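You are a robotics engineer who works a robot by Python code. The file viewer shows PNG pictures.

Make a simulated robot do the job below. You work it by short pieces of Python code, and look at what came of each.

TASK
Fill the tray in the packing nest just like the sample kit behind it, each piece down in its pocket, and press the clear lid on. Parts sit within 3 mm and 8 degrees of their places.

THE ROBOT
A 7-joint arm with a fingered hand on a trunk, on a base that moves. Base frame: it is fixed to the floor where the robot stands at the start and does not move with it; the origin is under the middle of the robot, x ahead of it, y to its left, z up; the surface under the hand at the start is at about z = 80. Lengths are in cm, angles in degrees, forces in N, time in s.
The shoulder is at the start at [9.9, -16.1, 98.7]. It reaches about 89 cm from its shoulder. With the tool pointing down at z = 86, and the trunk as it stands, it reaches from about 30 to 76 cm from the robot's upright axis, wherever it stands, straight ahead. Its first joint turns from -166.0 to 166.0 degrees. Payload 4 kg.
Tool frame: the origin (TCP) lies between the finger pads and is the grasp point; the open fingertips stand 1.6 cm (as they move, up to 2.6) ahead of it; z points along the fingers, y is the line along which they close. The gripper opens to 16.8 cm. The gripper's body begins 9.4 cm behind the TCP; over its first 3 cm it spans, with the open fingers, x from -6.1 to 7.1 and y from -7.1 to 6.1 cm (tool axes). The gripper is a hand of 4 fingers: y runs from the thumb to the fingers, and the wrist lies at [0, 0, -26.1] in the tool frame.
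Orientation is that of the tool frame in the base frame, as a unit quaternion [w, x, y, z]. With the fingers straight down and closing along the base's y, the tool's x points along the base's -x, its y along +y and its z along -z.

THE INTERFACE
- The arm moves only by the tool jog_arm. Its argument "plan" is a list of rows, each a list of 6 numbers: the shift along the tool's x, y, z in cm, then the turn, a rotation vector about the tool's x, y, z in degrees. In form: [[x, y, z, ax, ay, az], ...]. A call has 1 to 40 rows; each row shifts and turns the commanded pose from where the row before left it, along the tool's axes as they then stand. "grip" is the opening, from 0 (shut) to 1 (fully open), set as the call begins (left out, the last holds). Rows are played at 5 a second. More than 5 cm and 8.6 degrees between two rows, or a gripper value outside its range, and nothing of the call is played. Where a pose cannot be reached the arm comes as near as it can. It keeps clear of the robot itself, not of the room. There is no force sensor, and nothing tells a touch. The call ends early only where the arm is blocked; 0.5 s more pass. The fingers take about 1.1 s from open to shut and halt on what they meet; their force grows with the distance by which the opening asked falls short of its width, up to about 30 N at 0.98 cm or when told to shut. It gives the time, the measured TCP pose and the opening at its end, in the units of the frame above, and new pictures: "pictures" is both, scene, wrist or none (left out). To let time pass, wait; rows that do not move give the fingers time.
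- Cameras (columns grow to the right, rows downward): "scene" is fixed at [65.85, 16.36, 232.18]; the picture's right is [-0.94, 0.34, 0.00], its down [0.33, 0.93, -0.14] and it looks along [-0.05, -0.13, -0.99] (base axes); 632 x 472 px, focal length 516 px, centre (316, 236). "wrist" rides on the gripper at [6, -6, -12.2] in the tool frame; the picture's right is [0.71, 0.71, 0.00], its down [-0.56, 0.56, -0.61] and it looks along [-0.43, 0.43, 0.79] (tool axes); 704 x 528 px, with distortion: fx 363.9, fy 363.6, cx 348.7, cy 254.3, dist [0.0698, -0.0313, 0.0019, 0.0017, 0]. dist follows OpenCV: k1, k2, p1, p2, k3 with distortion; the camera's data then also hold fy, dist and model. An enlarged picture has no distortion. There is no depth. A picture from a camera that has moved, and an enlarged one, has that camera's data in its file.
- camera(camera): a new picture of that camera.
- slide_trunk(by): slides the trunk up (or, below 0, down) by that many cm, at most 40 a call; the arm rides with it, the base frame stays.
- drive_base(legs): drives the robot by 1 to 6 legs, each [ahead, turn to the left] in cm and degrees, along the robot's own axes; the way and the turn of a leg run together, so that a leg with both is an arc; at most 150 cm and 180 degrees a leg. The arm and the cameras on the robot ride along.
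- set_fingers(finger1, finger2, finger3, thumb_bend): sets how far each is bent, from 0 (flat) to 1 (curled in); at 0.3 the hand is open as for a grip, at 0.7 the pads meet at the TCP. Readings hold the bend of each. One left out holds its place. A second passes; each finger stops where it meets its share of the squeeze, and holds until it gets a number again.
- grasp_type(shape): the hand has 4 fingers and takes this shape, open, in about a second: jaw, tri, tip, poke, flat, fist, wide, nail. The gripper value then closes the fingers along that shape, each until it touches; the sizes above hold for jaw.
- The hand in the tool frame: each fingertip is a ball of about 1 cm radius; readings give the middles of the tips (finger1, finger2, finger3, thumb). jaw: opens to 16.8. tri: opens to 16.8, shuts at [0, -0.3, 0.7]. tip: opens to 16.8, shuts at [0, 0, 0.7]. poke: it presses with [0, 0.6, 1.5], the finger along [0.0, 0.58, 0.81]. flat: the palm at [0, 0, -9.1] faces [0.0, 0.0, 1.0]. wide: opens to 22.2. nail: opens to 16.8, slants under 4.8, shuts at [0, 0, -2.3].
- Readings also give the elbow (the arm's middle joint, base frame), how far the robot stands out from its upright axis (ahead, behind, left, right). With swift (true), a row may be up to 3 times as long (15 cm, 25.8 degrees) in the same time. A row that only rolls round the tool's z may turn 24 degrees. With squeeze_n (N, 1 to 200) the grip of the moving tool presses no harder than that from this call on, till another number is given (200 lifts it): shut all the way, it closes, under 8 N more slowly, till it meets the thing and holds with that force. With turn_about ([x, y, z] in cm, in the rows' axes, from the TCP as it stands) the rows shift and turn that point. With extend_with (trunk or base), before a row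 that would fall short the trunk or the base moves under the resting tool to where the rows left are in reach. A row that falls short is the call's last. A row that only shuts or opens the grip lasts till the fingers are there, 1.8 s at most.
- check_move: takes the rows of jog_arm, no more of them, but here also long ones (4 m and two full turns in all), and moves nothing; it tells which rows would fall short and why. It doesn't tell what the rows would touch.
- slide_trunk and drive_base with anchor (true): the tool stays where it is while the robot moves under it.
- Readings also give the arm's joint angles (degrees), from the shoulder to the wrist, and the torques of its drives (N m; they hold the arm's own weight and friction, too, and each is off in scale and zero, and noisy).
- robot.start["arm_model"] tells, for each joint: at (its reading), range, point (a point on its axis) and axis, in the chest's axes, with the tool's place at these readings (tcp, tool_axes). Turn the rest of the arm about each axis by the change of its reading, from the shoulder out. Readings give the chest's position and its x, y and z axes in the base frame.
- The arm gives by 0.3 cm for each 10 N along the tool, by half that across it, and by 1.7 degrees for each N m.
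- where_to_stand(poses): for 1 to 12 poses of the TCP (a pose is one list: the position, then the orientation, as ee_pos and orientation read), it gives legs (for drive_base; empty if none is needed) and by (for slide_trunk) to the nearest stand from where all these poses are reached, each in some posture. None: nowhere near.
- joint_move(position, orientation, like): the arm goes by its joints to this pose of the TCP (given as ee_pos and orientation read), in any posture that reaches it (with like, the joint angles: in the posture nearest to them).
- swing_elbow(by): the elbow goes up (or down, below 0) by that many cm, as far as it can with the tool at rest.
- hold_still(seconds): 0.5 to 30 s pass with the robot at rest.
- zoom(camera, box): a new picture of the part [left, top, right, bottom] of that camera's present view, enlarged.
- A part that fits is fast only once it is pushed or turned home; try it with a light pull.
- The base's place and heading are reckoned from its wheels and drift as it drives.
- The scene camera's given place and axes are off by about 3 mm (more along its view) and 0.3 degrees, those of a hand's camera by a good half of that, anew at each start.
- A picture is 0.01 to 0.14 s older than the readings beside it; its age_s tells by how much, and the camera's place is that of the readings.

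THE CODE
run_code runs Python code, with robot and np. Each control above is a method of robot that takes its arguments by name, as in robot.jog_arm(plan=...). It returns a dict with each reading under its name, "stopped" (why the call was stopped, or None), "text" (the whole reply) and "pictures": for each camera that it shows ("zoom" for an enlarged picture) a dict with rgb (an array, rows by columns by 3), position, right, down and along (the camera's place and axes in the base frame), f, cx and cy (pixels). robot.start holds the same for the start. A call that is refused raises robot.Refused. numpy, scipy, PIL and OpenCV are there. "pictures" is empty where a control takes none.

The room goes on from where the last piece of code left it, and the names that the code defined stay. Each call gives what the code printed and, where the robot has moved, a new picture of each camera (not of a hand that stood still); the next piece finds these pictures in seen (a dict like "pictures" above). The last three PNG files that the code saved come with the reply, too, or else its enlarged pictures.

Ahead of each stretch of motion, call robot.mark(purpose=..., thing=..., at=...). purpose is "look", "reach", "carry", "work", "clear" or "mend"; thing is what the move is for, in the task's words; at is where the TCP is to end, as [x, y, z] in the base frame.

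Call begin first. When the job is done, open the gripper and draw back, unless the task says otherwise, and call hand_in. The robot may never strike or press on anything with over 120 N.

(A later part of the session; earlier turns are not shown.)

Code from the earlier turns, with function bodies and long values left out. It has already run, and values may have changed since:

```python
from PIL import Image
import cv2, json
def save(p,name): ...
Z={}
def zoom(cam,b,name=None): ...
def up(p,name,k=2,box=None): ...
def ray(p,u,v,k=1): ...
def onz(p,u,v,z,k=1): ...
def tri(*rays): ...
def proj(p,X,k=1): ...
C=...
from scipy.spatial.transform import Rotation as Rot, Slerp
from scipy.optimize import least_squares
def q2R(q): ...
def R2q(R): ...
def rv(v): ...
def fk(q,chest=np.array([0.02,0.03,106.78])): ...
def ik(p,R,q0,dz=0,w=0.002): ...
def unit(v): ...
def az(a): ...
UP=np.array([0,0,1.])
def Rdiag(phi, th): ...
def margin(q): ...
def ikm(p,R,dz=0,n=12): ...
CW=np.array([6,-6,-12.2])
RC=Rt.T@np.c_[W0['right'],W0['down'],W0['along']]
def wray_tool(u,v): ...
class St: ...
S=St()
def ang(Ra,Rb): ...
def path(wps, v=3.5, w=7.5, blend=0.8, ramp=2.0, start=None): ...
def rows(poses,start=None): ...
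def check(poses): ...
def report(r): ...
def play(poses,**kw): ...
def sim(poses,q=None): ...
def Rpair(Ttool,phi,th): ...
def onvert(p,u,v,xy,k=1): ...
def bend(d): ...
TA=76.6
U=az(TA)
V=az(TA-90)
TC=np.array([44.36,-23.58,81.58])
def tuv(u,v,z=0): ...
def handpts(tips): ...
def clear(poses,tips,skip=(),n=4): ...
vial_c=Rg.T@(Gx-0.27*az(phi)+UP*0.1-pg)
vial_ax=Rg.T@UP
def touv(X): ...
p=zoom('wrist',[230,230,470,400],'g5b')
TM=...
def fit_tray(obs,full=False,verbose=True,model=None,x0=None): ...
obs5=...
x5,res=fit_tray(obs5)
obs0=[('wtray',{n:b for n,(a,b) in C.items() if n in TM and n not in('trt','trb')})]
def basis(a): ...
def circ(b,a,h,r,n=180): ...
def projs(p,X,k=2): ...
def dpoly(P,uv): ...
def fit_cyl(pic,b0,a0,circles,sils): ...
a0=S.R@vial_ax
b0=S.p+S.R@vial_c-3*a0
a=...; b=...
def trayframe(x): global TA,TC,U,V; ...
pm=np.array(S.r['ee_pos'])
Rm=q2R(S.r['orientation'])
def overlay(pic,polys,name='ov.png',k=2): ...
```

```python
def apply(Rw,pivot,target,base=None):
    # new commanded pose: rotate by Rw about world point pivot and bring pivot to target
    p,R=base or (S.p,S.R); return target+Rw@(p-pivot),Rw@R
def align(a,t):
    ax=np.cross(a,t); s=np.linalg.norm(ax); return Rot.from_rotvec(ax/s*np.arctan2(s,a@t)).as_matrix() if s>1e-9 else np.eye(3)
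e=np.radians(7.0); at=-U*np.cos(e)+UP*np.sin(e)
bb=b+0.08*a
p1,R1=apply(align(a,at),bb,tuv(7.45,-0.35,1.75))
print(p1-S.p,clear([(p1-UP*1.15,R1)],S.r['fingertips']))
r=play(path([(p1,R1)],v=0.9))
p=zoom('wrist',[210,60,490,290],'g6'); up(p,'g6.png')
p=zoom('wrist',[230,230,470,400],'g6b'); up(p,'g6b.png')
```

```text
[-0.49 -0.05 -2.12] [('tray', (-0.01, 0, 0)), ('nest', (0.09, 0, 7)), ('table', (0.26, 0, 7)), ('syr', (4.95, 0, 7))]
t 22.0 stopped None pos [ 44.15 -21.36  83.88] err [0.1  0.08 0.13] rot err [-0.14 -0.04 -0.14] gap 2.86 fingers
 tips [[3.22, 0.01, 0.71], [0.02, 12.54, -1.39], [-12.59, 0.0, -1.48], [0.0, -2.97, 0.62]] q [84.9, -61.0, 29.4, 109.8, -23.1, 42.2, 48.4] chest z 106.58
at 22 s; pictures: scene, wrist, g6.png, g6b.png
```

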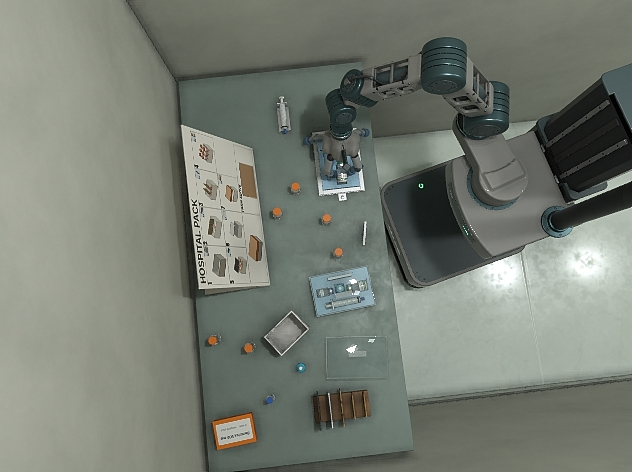

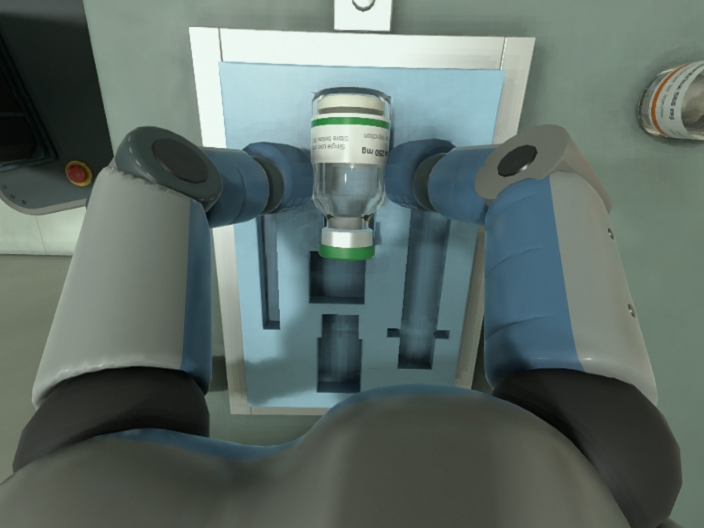

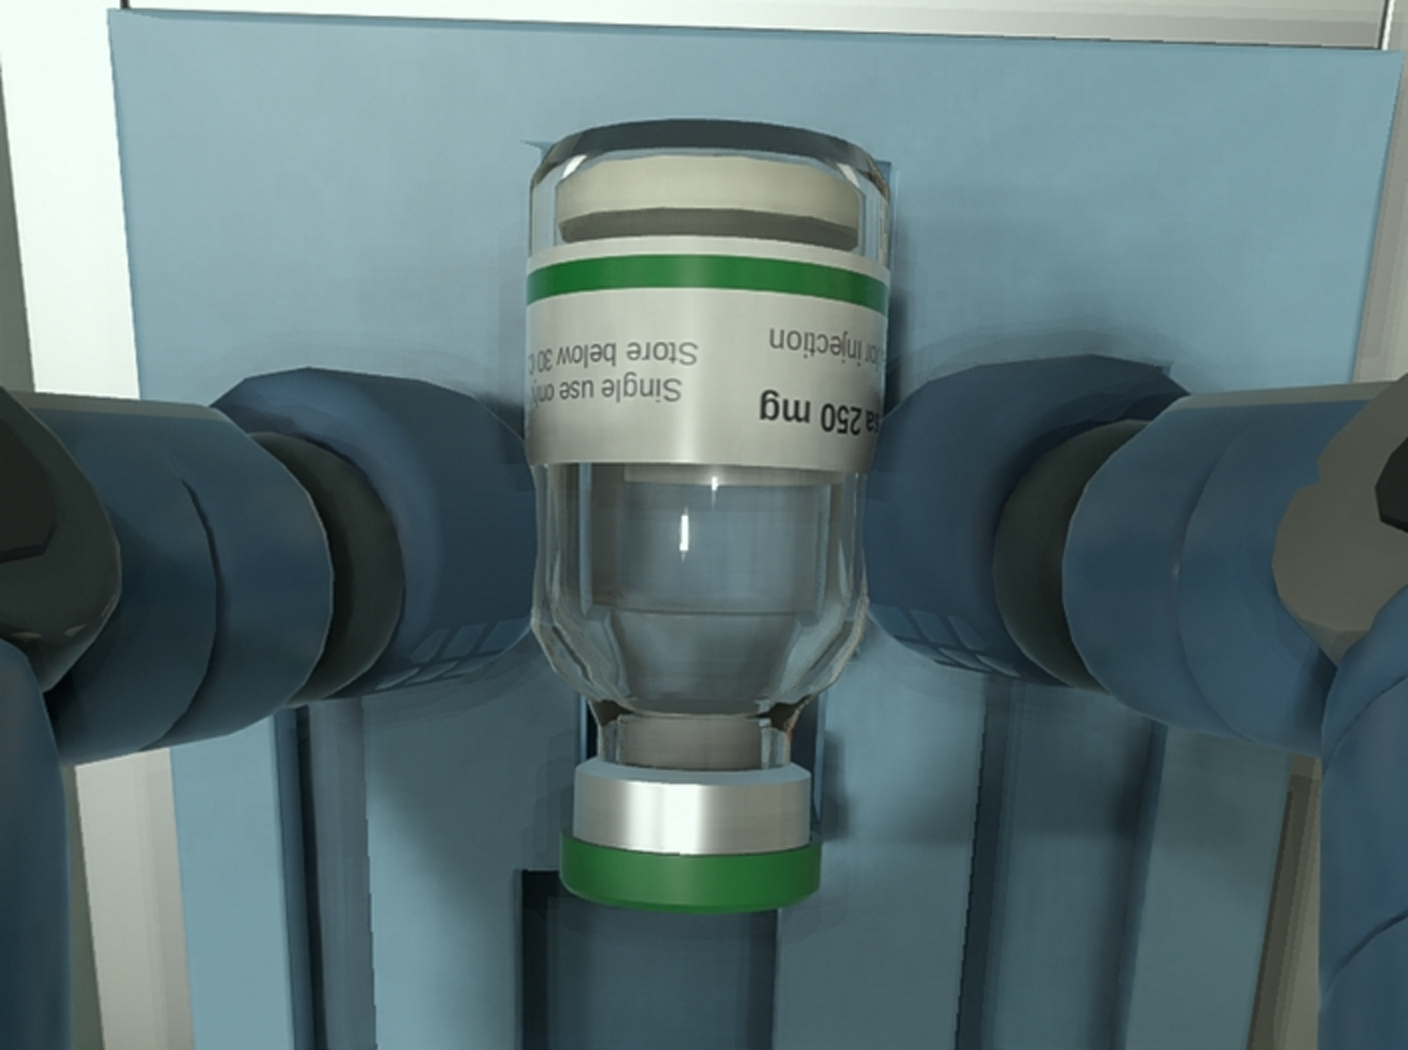

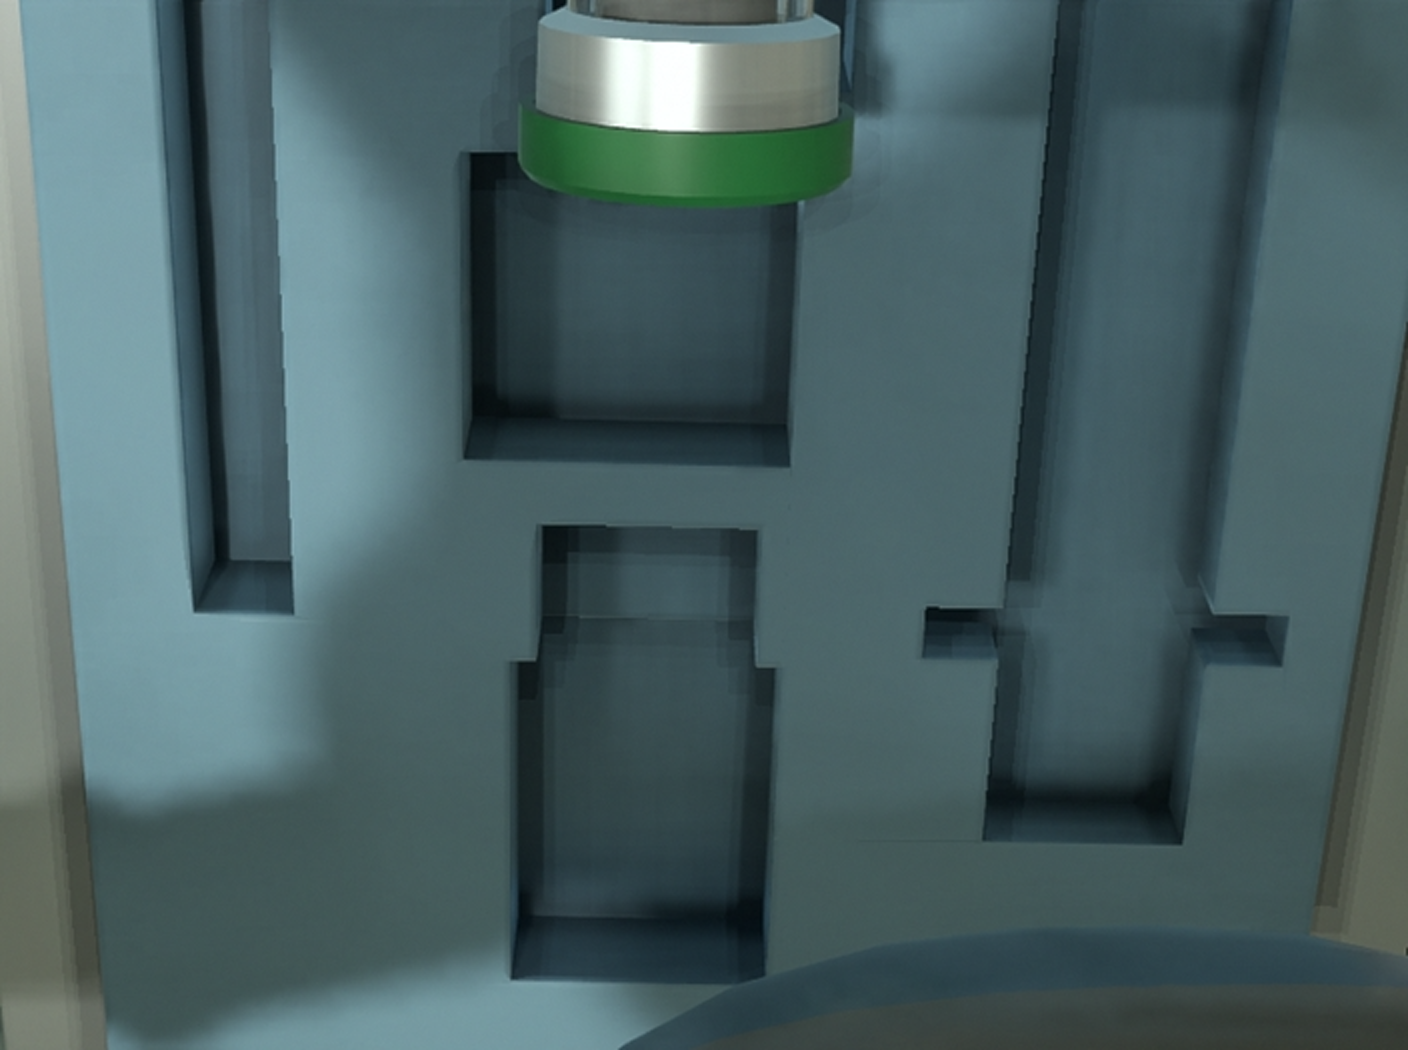

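```python
def camT(pic): p=Z[pic]; return np.array(p['position']),np.c_[p['right'],p['down'],p['along']]
def carry_pt(X,picA,picB,vec=False):
    ca,Ra=camT(picA); cb,Rb=camT(picB)
    return Rb@Ra.T@X if vec else cb+Rb@Ra.T@(X-ca)
obs6=[('g6',dict(trb=(107,9),tlb=(1403,52),gr=(531,149),gl=(902,162),a3=(514,870))),
('g6b',dict(a3=(459,153),a2=(462,460),a1=(790,467),b_nr=(537,524),b_nl=(762,530),b_sr=(510,661),b_sl=(781,668),br=(510,979),l2=(193,612),l1=(294,614),s2=(982,840),s1=(1183,845),fl4=(925,606),fl3=(921,657),fl2=(1288,616),fl1=(1282,666)))]
x6,res=fit_tray(obs6); trayframe(x6)
b6=carry_pt(bb,'g5','g6'); a6=carry_pt(a,'g5','g6',True)
print('bottom',touv(b6),'top',touv(b6+5.94*a6),'elev',np.degrees(np.arcsin(a6[2])))
pm=np.array(S.r['ee_pos']); Rm=q2R(S.r['orientation'])
print('tips',[touv(pm+Rm@np.array(t)) for t in S.r['fingertips']])
```

```text
fit [ 43.99 -23.52  81.92  76.45] rms 3.39 max 15.0
bottom [ 7.41 -0.4   1.54] top [ 1.52 -0.4   2.31] elev 7.425493087395806
tips [array([4.57, 1.87, 1.95]), array([-6.5 ,  8.75,  0.65]), array([-7.03, -9.03,  0.75]), array([ 4.27, -2.51,  2.  ])]
at 22 s; pictures: none, as the robot has not moved
```

```python
print(res.reshape(-1,2).round(0).tolist())
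obs6[0][1].pop('gr'); obs6[0][1].pop('gl')
x6,res=fit_tray(obs6); print(res.reshape(-1,2).round(0).tolist()); fit_tray(obs6,True); trayframe(x6)
print('bottom',touv(b6),'top',touv(b6+5.94*a6))
print('tips',[touv(pm+Rm@np.array(t)) for t in S.r['fingertips']])
print('cam in tool',Rm.T@(Z['g6']['position']-pm), Z['g6']['position'],Z['g6b']['position'],Z['g5']['position'],Z['g5b']['position'])
rr=robot.camera(camera='wrist'); print(rr['pictures']['wrist']['position'],{k:rr[k] for k in rr if k not in('pictures','text')})
```

```text
[[-1.0, -1.0], [5.0, -3.0], [12.0, 3.0], [-15.0, 0.0], [-1.0, 1.0], [-0.0, 1.0], [0.0, 1.0], [1.0, 2.0], [3.0, -1.0], [-2.0, -1.0], [1.0, -1.0], [1.0, -1.0], [2.0, -1.0], [-2.0, -1.0], [-1.0, -0.0], [0.0, -0.0], [-3.0, -0.0], [-1.0, 0.0], [-1.0, 2.0], [1.0, -1.0], [-0.0, 1.0]]
fit [ 43.99 -23.53  81.9   76.48] rms 1.51 max 3.6
[[-1.0, 1.0], [4.0, -2.0], [-1.0, 2.0], [-0.0, 1.0], [0.0, 1.0], [0.0, 2.0], [3.0, -1.0], [-3.0, -1.0], [1.0, -1.0], [1.0, -1.0], [3.0, -1.0], [-1.0, -1.0], [-1.0, -0.0], [0.0, -0.0], [-3.0, -1.0], [-1.0, 0.0], [-1.0, 1.0], [0.0, -1.0], [-1.0, 1.0]]
fit [ 43.99 -23.52  81.89  76.47  -0.32   0.17] rms 1.27 max 3.1
bottom [ 7.42 -0.39  1.56] top [ 1.53 -0.39  2.33]
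tips [array([4.58, 1.87, 1.97]), array([-6.49,  8.75,  0.67]), array([-7.01, -9.03,  0.77]), array([ 4.28, -2.51,  2.01])]
cam in tool [  6.05  -6.06 -12.2 ] [ 45.12 -16.9   98.07] [ 45.12 -16.9   98.07] [ 45.8  -16.25  99.96] [ 45.8  -16.25  99.96]
[ 45.12 -16.9   98.07] {'stopped': None, 'taken': ''}
at 22 s; pictures: none, as the robot has not moved
```

```python
r=play(path([(S.p-UP*1.05+U*0.02+V*0.03,S.R)],v=0.5))
print(r['joint torques'])
p=zoom('wrist',[210,60,490,290],'g7'); up(p,'g7.png')
```

```text
t 23.5 stopped None pos [ 44.23 -21.31  82.99] err [0.14 0.11 0.29] rot err [ 0.1  -0.1  -0.03] gap 2.93 fingers
 tips [[3.22, 0.01, 0.71], [0.02, 12.54, -1.39], [-12.59, 0.0, -1.48], [-0.01, -3.11, 0.69]] q [87.9, -64.6, 33.0, 107.0, -23.0, 41.3, 48.7] chest z 106.94
[-1.1, -0.43, -10.4, -4.01, -0.59, 0.11, -0.05]
at 24 s; pictures: scene, wrist, g7.png
```

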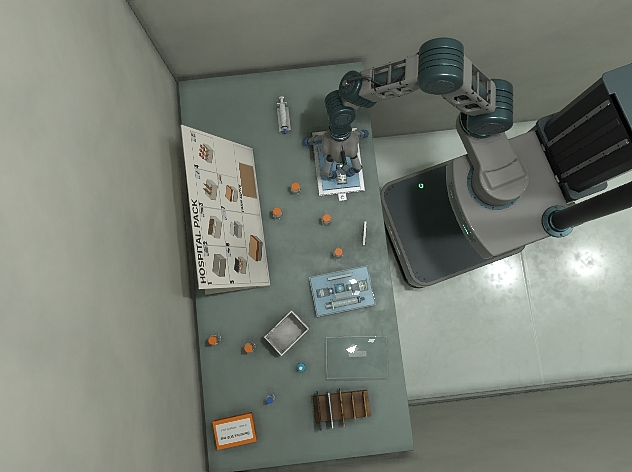

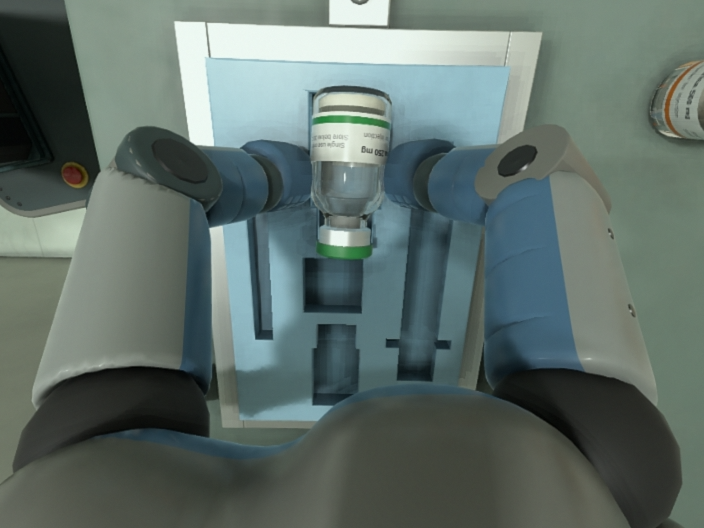

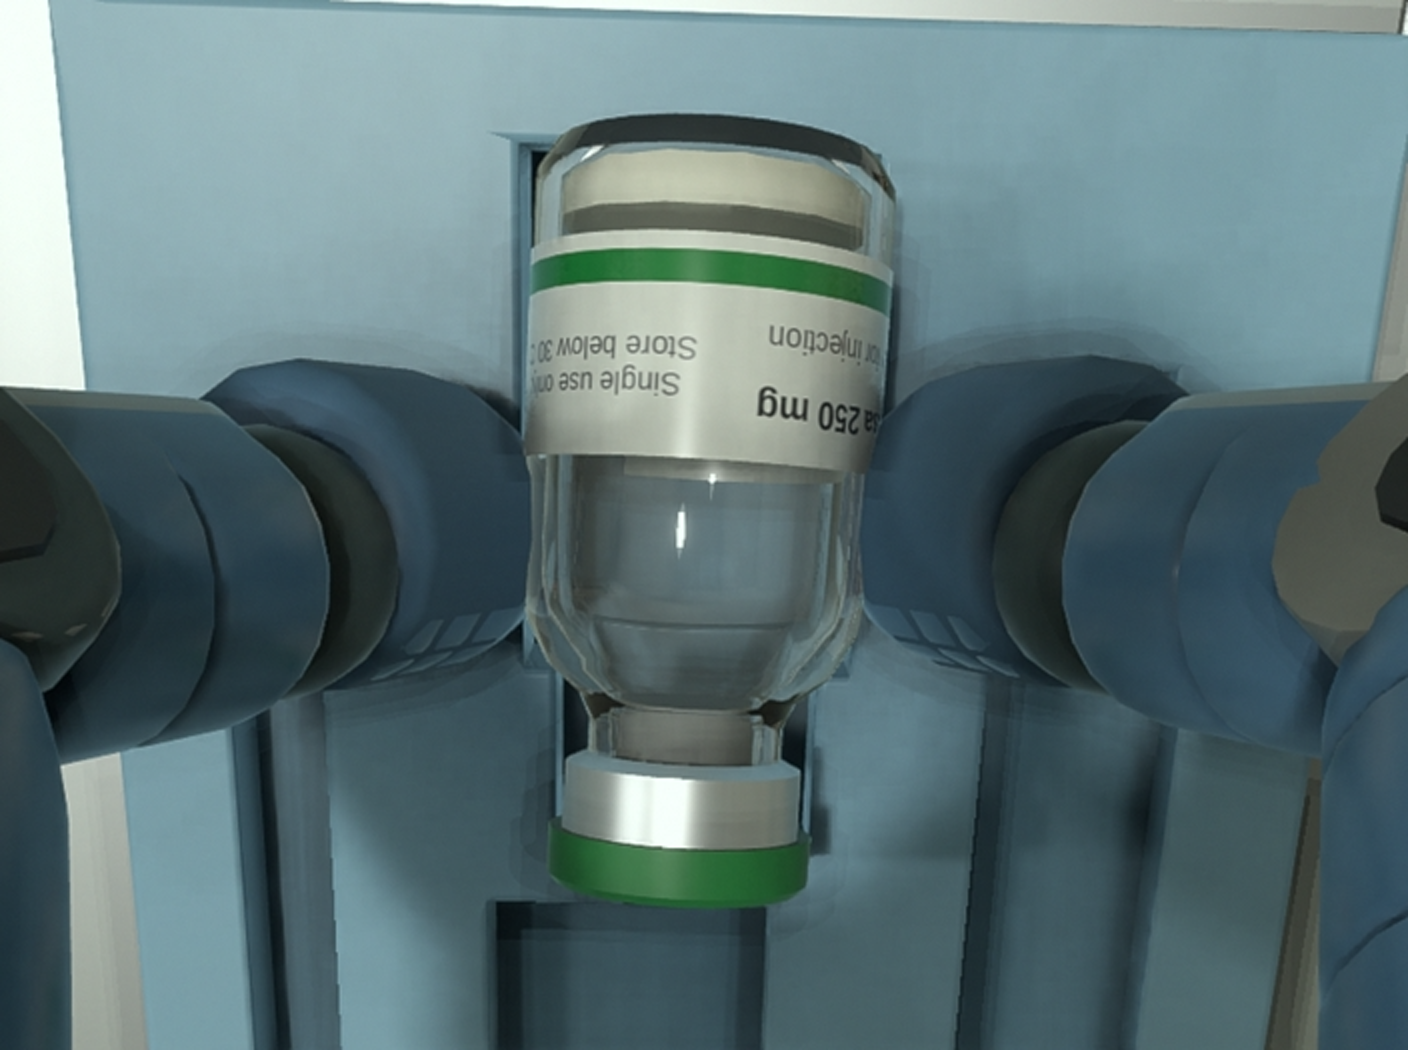

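```python
p=zoom('wrist',[230,260,470,430],'g7b'); up(p,'g7b.png')
p=zoom('wrist',[170,10,550,295],'g7c'); up(p,'g7c.png')
```

```text
at 24 s; pictures: g7b.png, g7c.png
```

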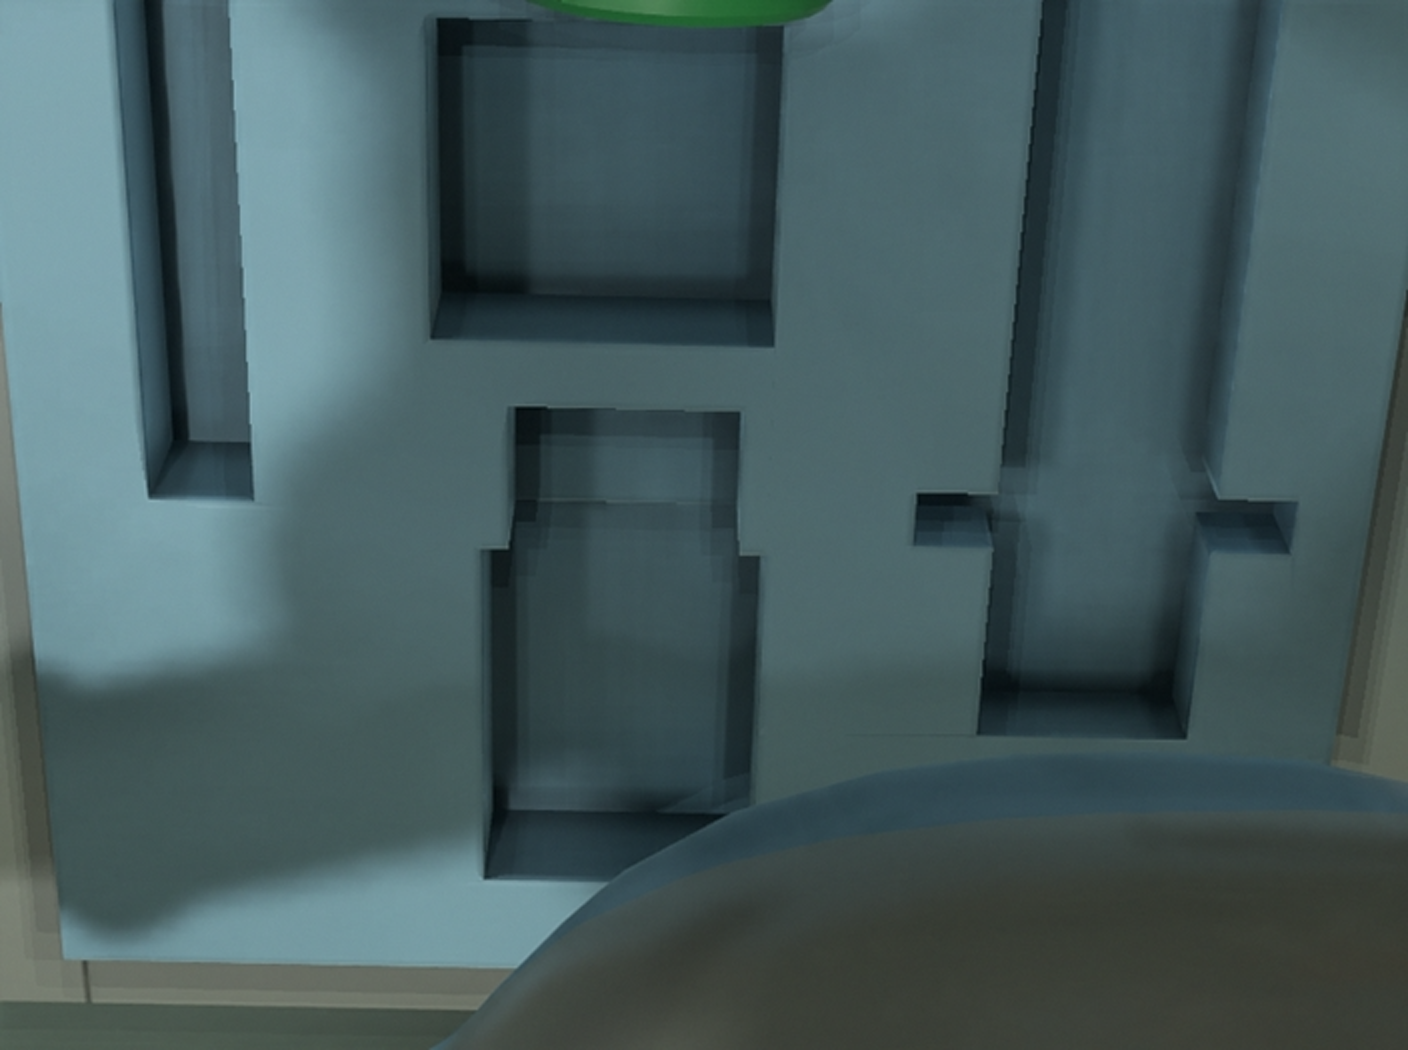

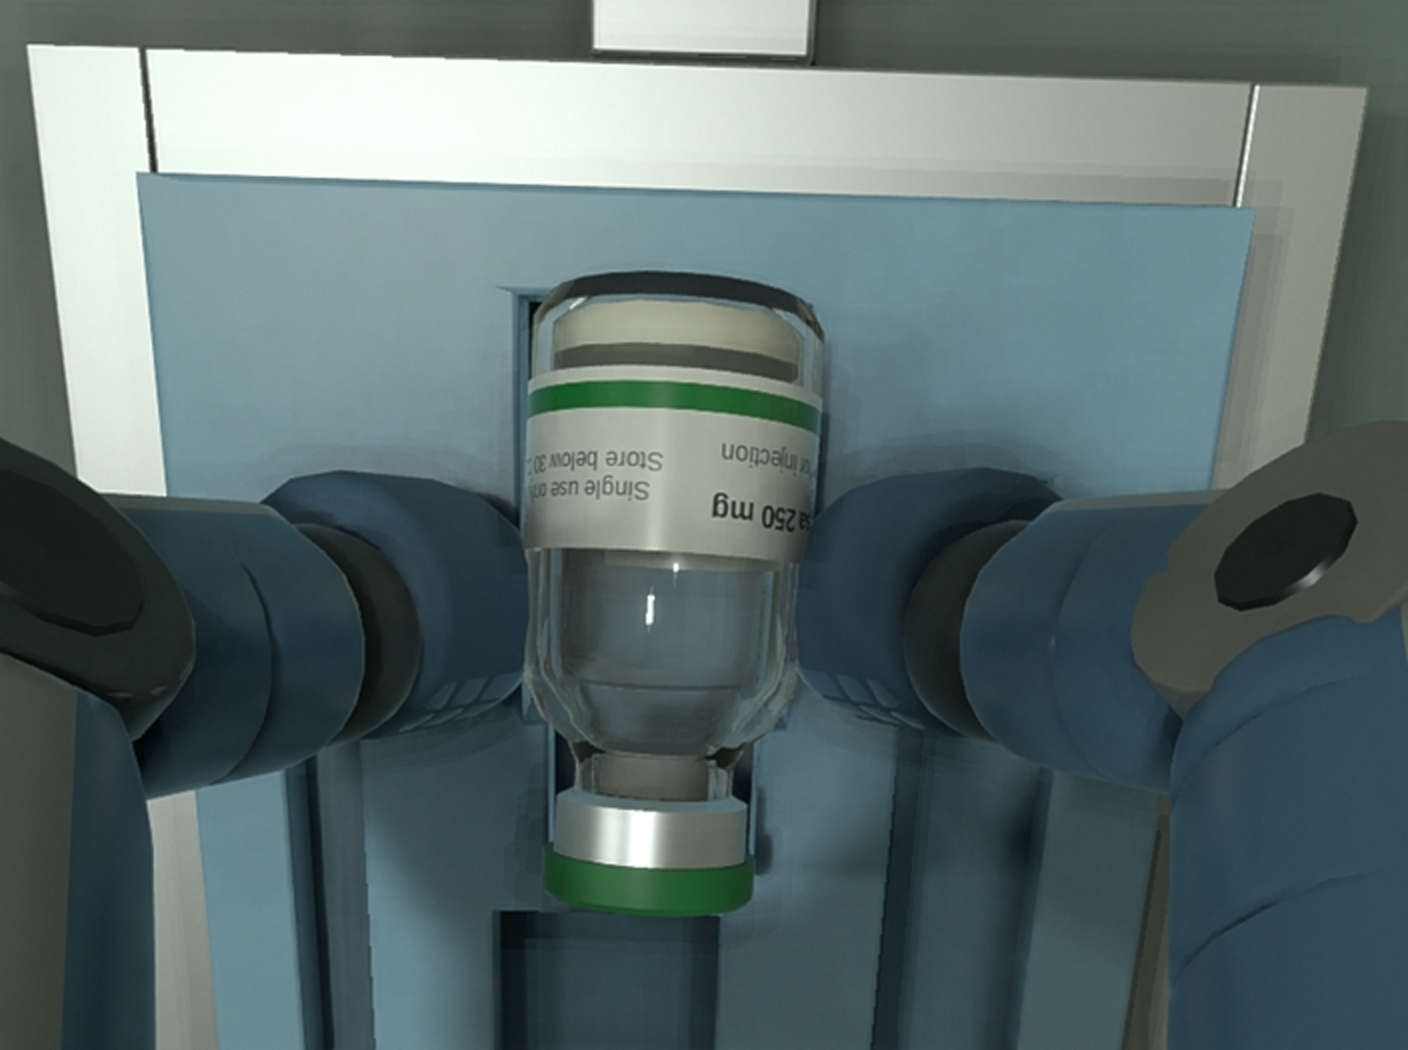

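```python
obs7=[('g7c',dict(trb=(136,172),tlb=(1255,208),a3=(492,911))),
('g7b',dict(a3=(425,16),a2=(429,339),a1=(775,347),b_nr=(508,406),b_nl=(744,412),b_sr=(478,549),b_sl=(765,556),br=(484,879),l2=(147,498),l1=(254,501),s2=(977,735),s1=(1187,740),fl4=(916,492),fl3=(913,545),fl2=(1298,501),fl1=(1291,553),trt=(63,958)))]
x7,res=fit_tray(obs7); trayframe(x7)
b,a=fit_cyl('g7',carry_pt(b6-0.08*a6,'g6','g7'),carry_pt(a6,'g6','g7',True),[(0.93,1.485,[(600,233),(705,232),(820,246)]),(2.48,1.485,[(580,454),(700,459),(820,467)]),(5.54,1.135,[(590,840),(680,849),(770,845)])],[(1.485,[(529,280),(525,400),(892,280),(882,400)]),(1.135,[(550,855),(809,858)])])
b7=b+0.08*a
print('bottom',touv(b7),'top',touv(b7+5.94*a),'elev',np.degrees(np.arcsin(a[2])))
print('rigid bottom',touv(carry_pt(b6,'g6','g7')),touv(carry_pt(b6+5.94*a6,'g6','g7')))
cpos,cR=camT('g7'); Rm=cR@RC.T; pm=cpos-Rm@CW
print('tips',[touv(pm+Rm@np.array(t)) for t in S.r['fingertips']])
```

```text
fit [ 43.97 -23.65  81.79  76.46] rms 1.75 max 4.0
res [ 2.   3.9  1.3  2.9  2.1  2.4  2.5  0.1  2.1 -3.  -2.6 -1.9 -2.8 -0.6 -0.6]
bottom [ 7.43 -0.17  0.64] top [ 1.54 -0.33  1.41] elev 7.4809512988296705
rigid bottom [ 7.39 -0.22  0.64] [ 1.5  -0.22  1.39]
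tips [array([4.63, 2.05, 1.07]), array([-6.43,  8.95, -0.26]), array([-6.98, -8.83, -0.18]), array([ 4.43, -2.43,  1.06])]
at 24 s; pictures: none, as the robot has not moved
```

```python
r=play(path([(S.p-UP*0.05-V*0.15,S.R)],v=0.3))
p=zoom('wrist',[210,60,490,290],'g8'); up(p,'g8.png')
```

```text
t 24.5 stopped None pos [ 44.12 -21.28  82.81] err [0.18 0.11 0.16] rot err [-0.13 -0.52 -0.1 ] gap 2.94 fingers
 tips [[3.2, 0.05, 0.81], [0.02, 12.54, -1.39], [-12.59, 0.0, -1.48], [-0.02, -2.96, 0.55]] q [88.4, -65.1, 32.5, 107.8, -22.9, 40.6, 48.6] chest z 106.93
at 25 s; pictures: scene, wrist, g8.png
```

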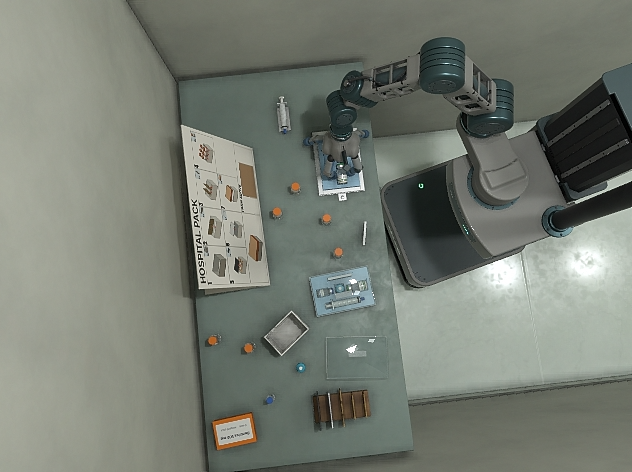

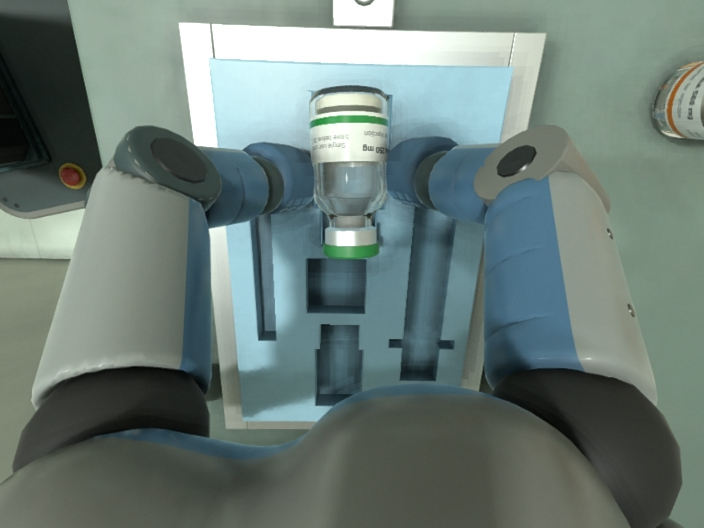

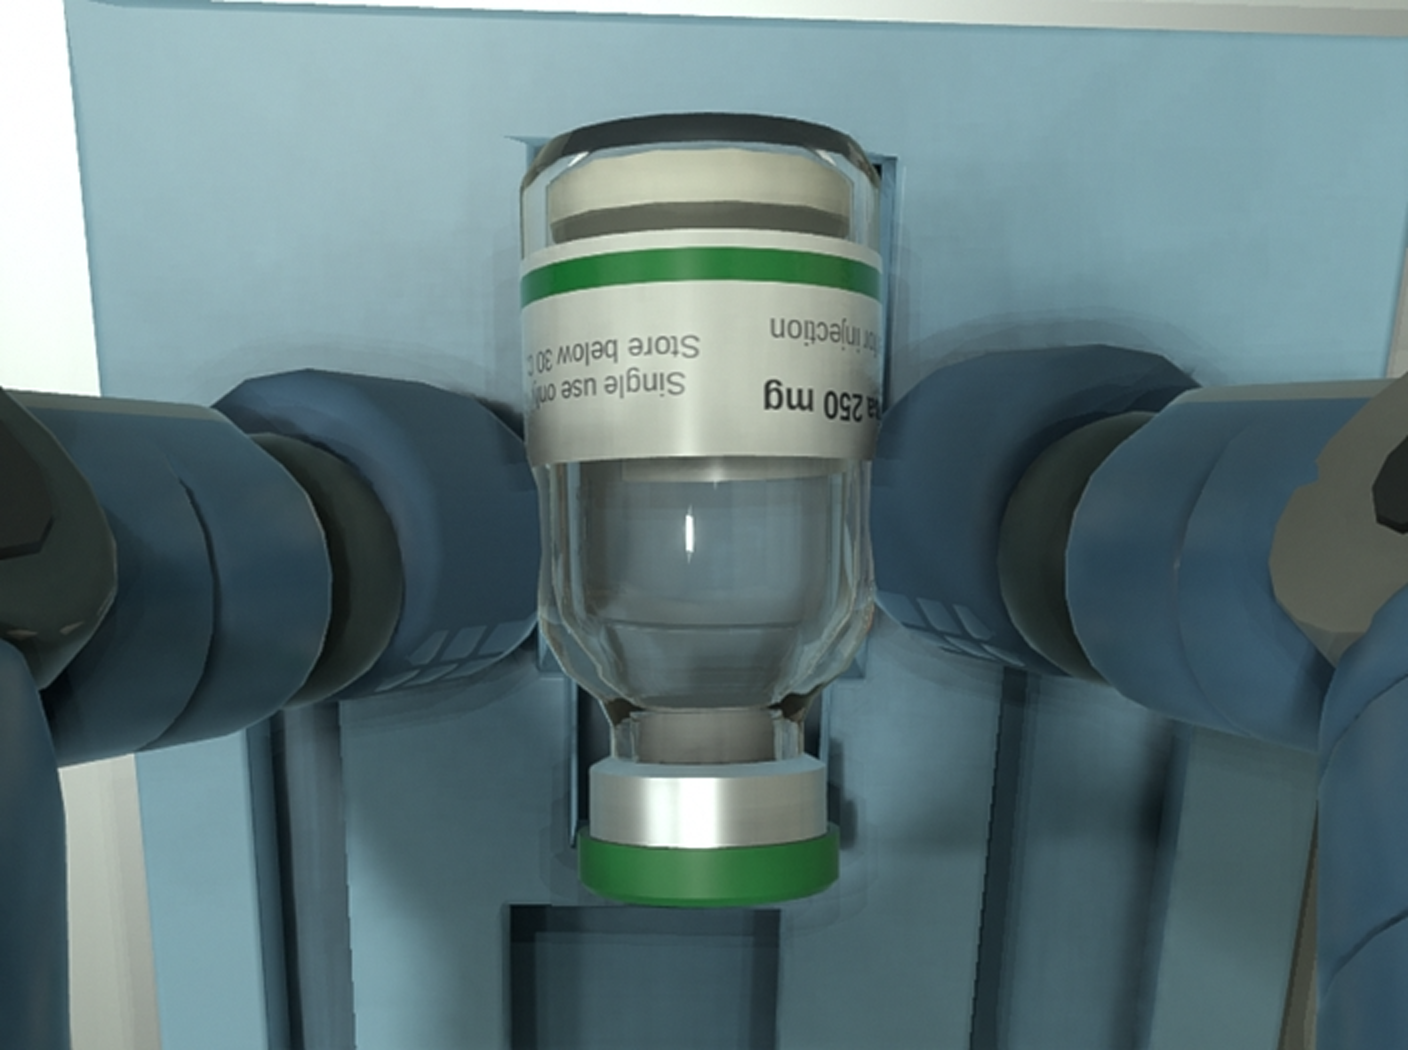

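```python
robot.mark(purpose='clear',thing='green vial',at=[float(x) for x in S.p+UP*8])
r=robot.set_fingers(finger1=0.56,thumb_bend=0.56); S.r=r; report(r)
p=zoom('wrist',[210,60,490,290],'g9'); up(p,'g9.png')
```

```text
t 25.9 stopped None pos [ 44.14 -21.21  82.78] err [0.2  0.18 0.13] rot err [-0.16 -0.41 -0.09] gap 3.81 fingers
 tips [[3.74, 0.0, 0.76], [0.02, 12.54, -1.39], [-12.59, 0.0, -1.48], [0.04, -3.79, 0.55]] q [88.3, -65.1, 32.6, 107.8, -22.8, 40.6, 48.5] chest z 106.93
at 26 s; pictures: scene, wrist, g9.png
```

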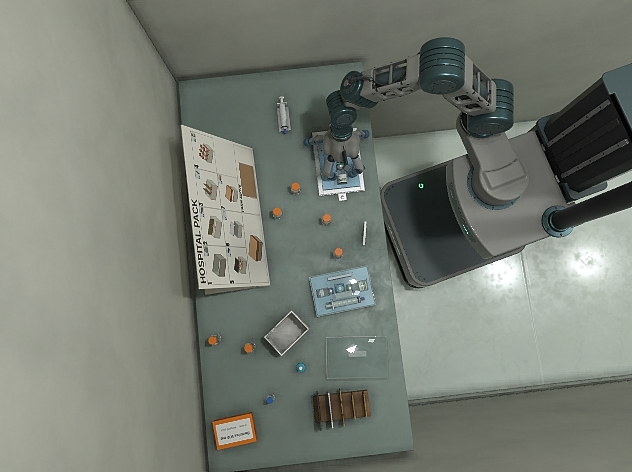

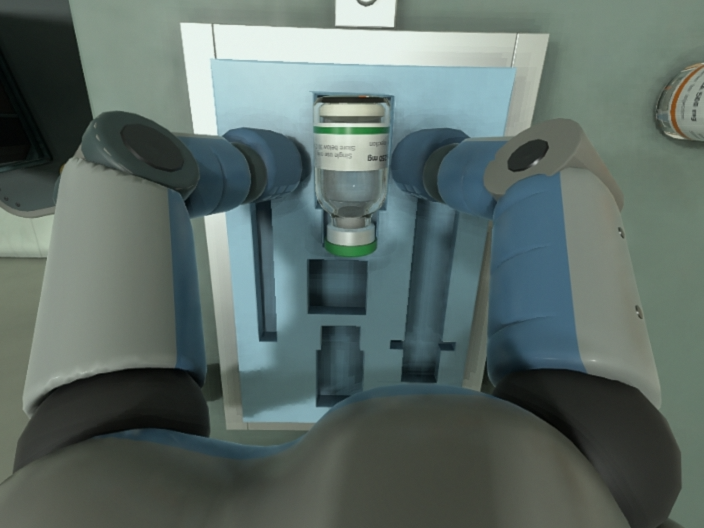

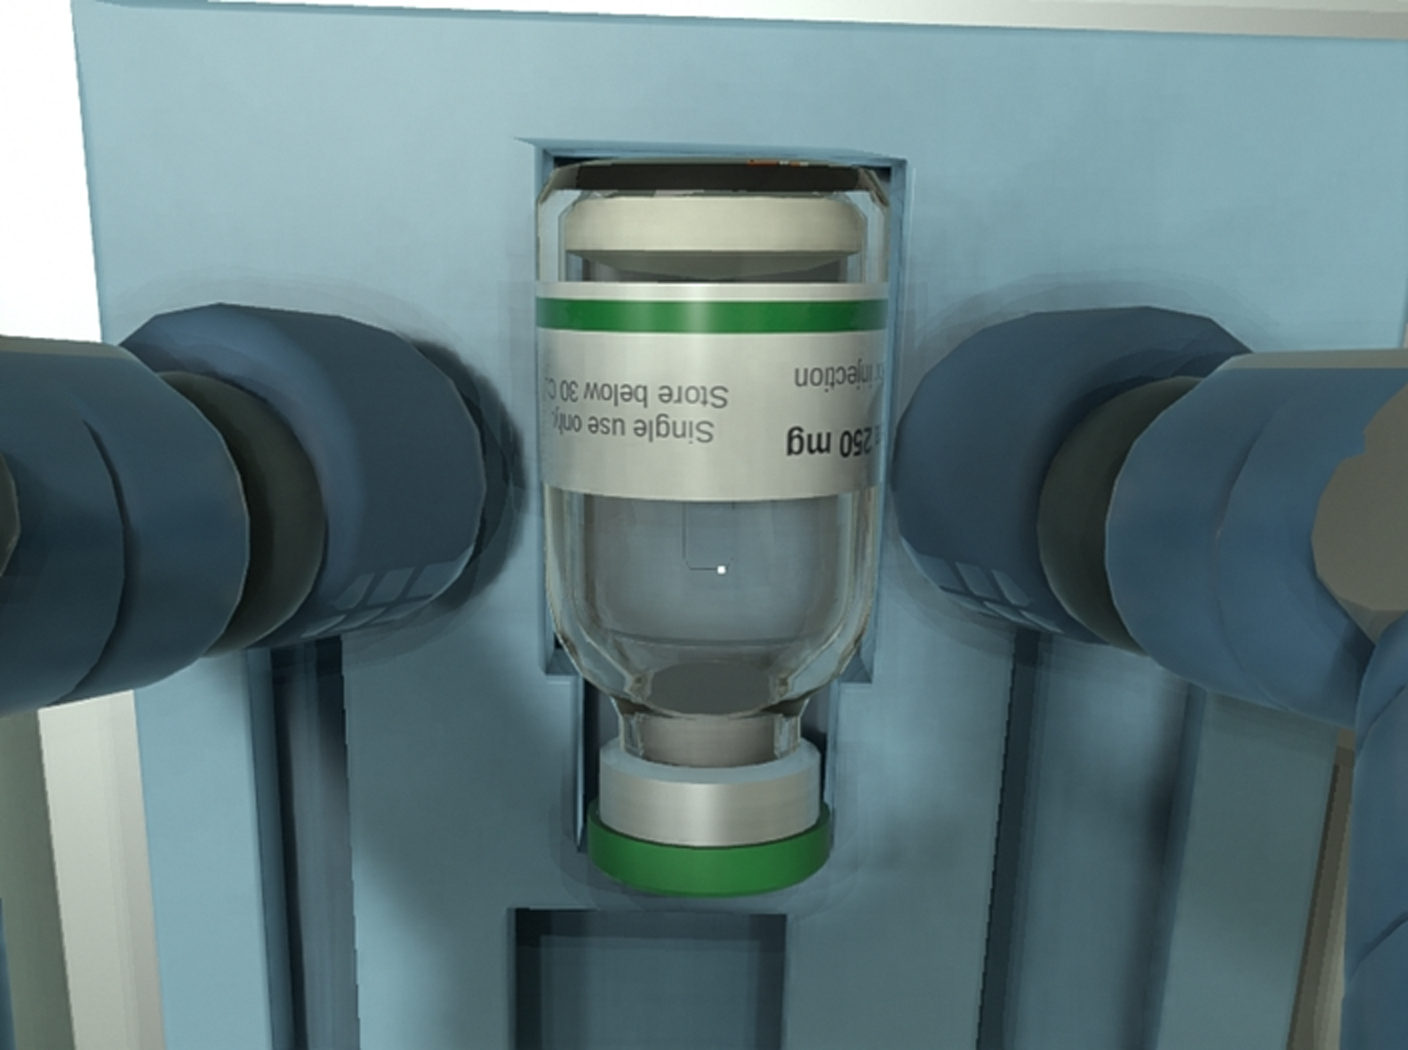

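```python
p=zoom('wrist',[170,10,550,295],'g9c'); up(p,'g9c.png')
p=zoom('wrist',[230,260,470,430],'g9b'); up(p,'g9b.png')
# automatic refinement of the tray pose from its edges
from scipy.ndimage import map_coordinates, gaussian_filter
POLY=dict(outer=['trt','trb','tlb','tlt','trt'],ad=['a1','a2','a3','a4','a1'],lf=['l1','l2','l3','l4','l1'])
def tray_lines(x=None):
    x=x if x is not None else np.r_[TC,TA]; u=az(x[3]); v=az(x[3]-90)
    W=lambda q: x[:3]+u*q[0]+v*q[1]
    L_=[[TM[n] for n in ns] for ns in POLY.values()]
    L_.append([TM['gl'],TM['g_sl'],(3.05,.85),TM['g_nl'],TM['g_nr'],(3.05,-1.52),TM['g_sr'],TM['gr'],TM['gl']])
    L_.append([TM['bl'],TM['b_sl'],(-4.03,.33),TM['b_nl'],TM['b_nr'],(-4.03,-1.55),TM['b_sr'],TM['br'],TM['bl']])
    L_.append([TM['s1'],(-3.91,4.28),TM['fl1'],TM['fl2'],(-3.38,4.28),TM['s5'],(4.54,3.88),TM['s3'],TM['s4'],(4.54,2.88),TM['s6'],(-3.38,2.48),TM['fl4'],TM['fl3'],(-3.91,2.48),TM['s2'],TM['s1']])
    return [np.array([W(q) for q in l]) for l in L_]
```

```text
at 26 s; pictures: g9c.png, g9b.png
```

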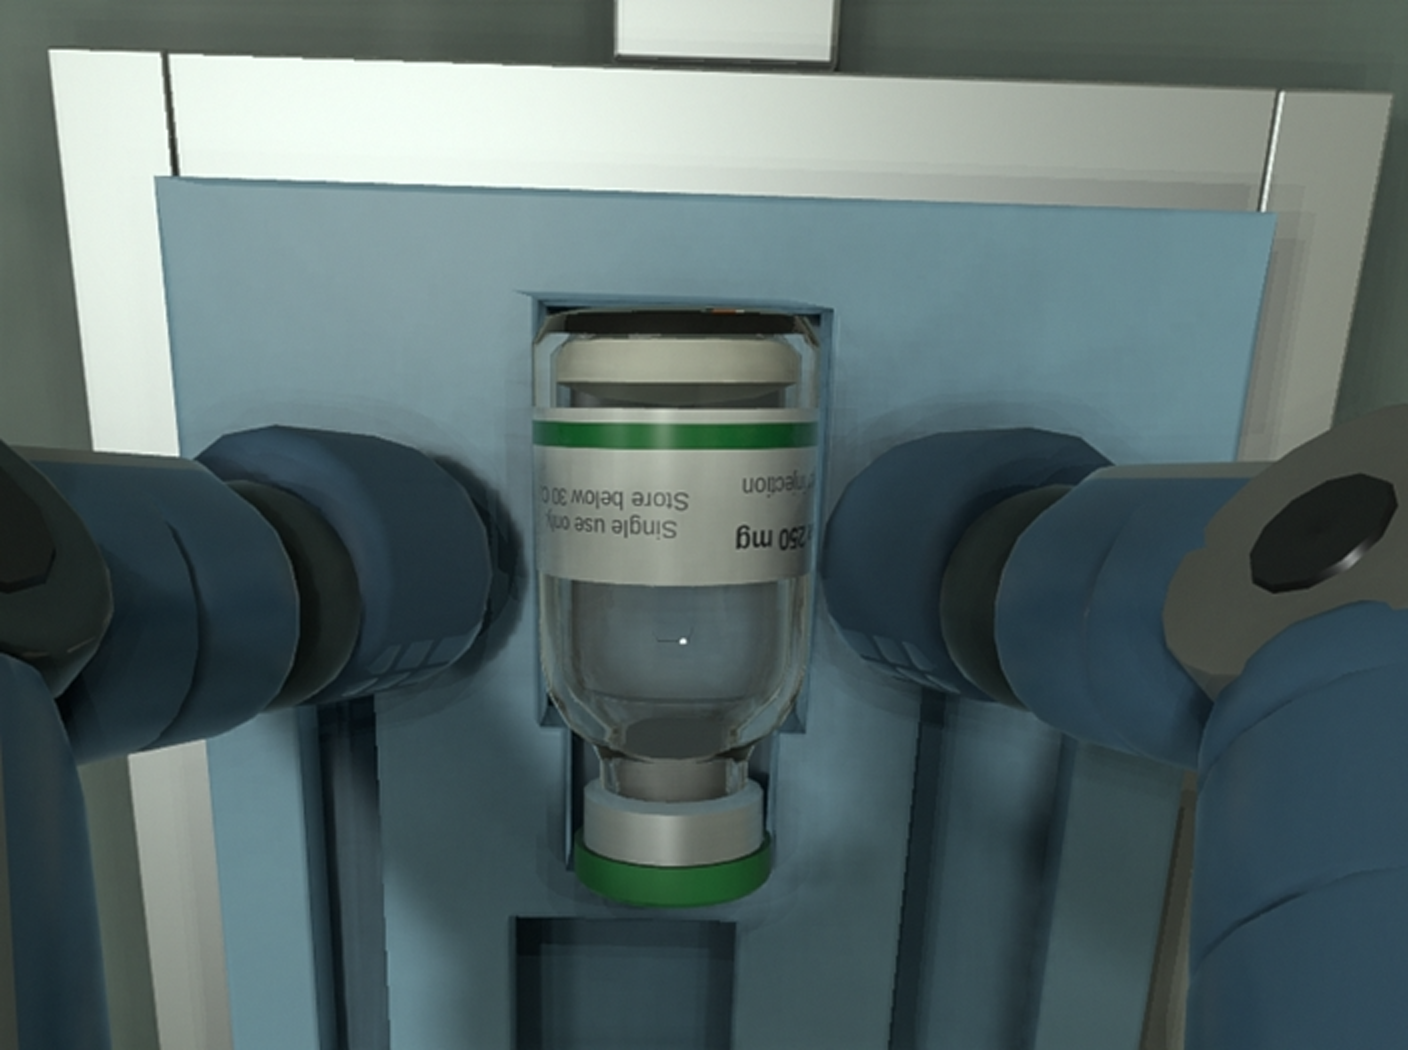

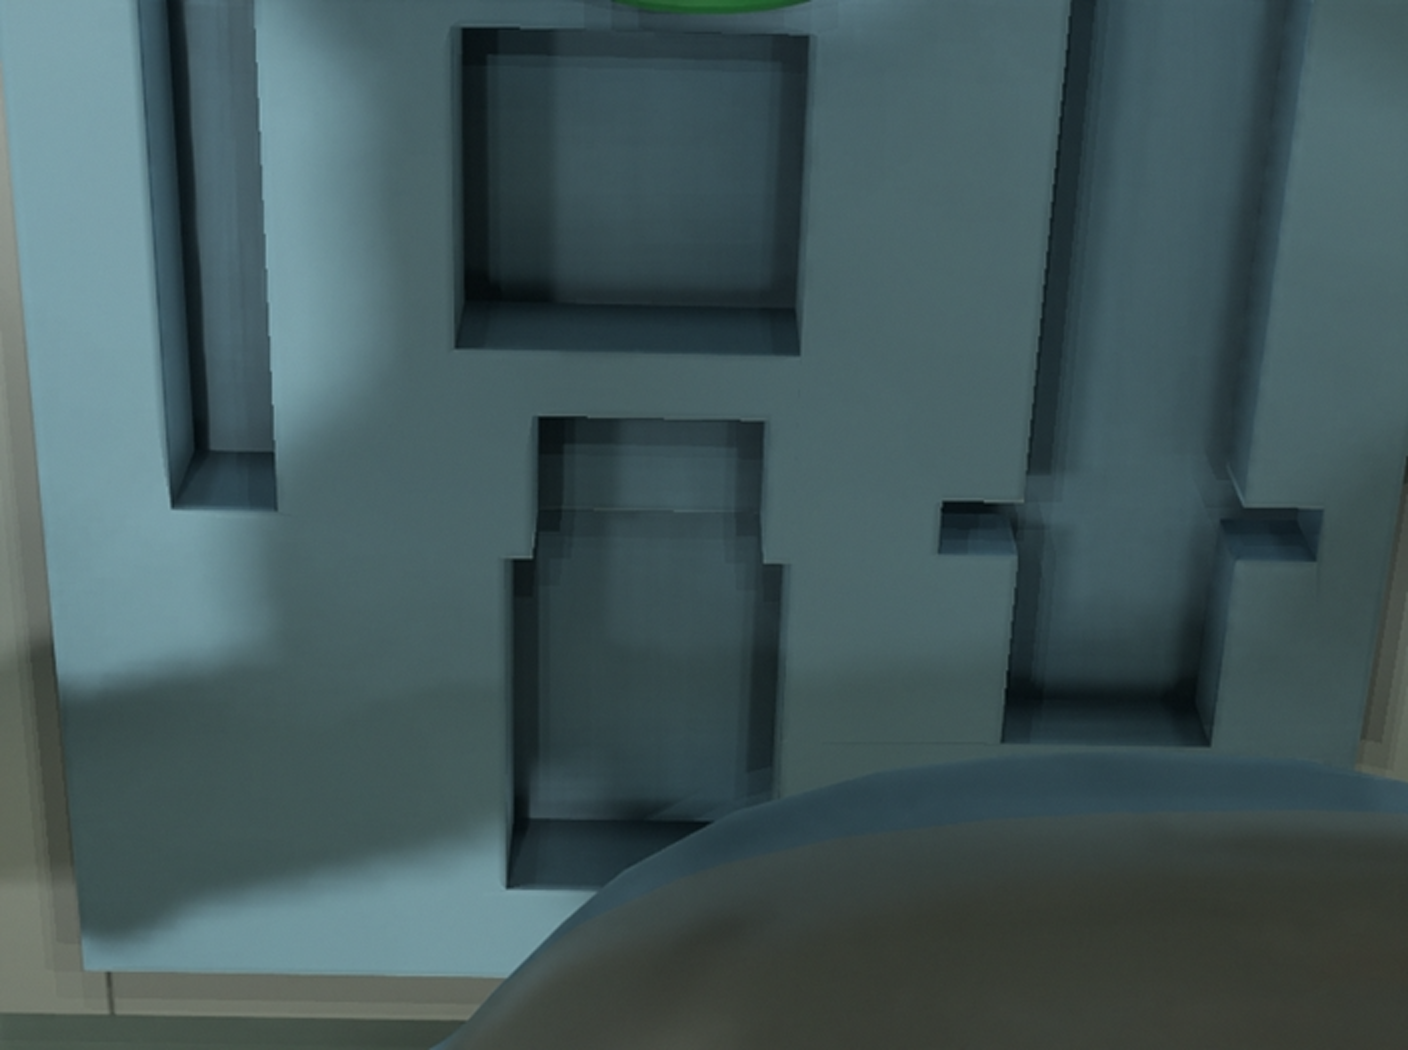

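```python
obs9=[('g9c',dict(trb=(155,176),tlb=(1277,213),a3=(509,917),a4=(740,923))),
('g9b',dict(a3=(449,26),a4=(816,35),a2=(453,349),a1=(801,355),b_nr=(532,416),b_nl=(770,421),b_sr=(502,558),b_sl=(791,564),br=(506,888),l2=(170,509),l1=(278,511),s2=(1001,743),s1=(1212,747),fl4=(941,501),fl3=(938,554),fl2=(1323,509),fl1=(1316,561),trt=(84,970)))]
x9,res=fit_tray(obs9); trayframe(x9)
b,a=fit_cyl('g9',tuv(7.4,-0.35,0.45),-U,[(0.93,1.485,[(600,281),(705,282),(820,283)]),(2.48,1.485,[(600,496),(700,500),(820,499)]),(5.54,1.135,[(630,836),(705,846),(780,838)])],[(1.485,[(535,300),(539,420),(889,300),(883,400)]),(1.135,[(588,835),(830,835)])])
b9=b+0.08*a
print('bottom',touv(b9),'top',touv(b9+5.94*a),'elev',np.degrees(np.arcsin(a[2])))
p=zoom('scene',[298,378,384,442],'rack'); up(p,'rack.png')
p=zoom('scene',[225,300,335,420],'corr'); up(p,'corr.png')
```

```text
fit [ 43.79 -23.41  81.83  76.49] rms 1.9 max 4.1
res [ 3.7  5.   2.7  5.1  2.6  7.   0.5  0.7  1.3 -2.6 -2.7 -2.3 -3.8 -0.5  0.2]
bottom [ 7.38 -0.41  0.43] top [ 1.44 -0.26  0.23] elev -1.974169977078328
at 26 s; pictures: rack.png, corr.png
```

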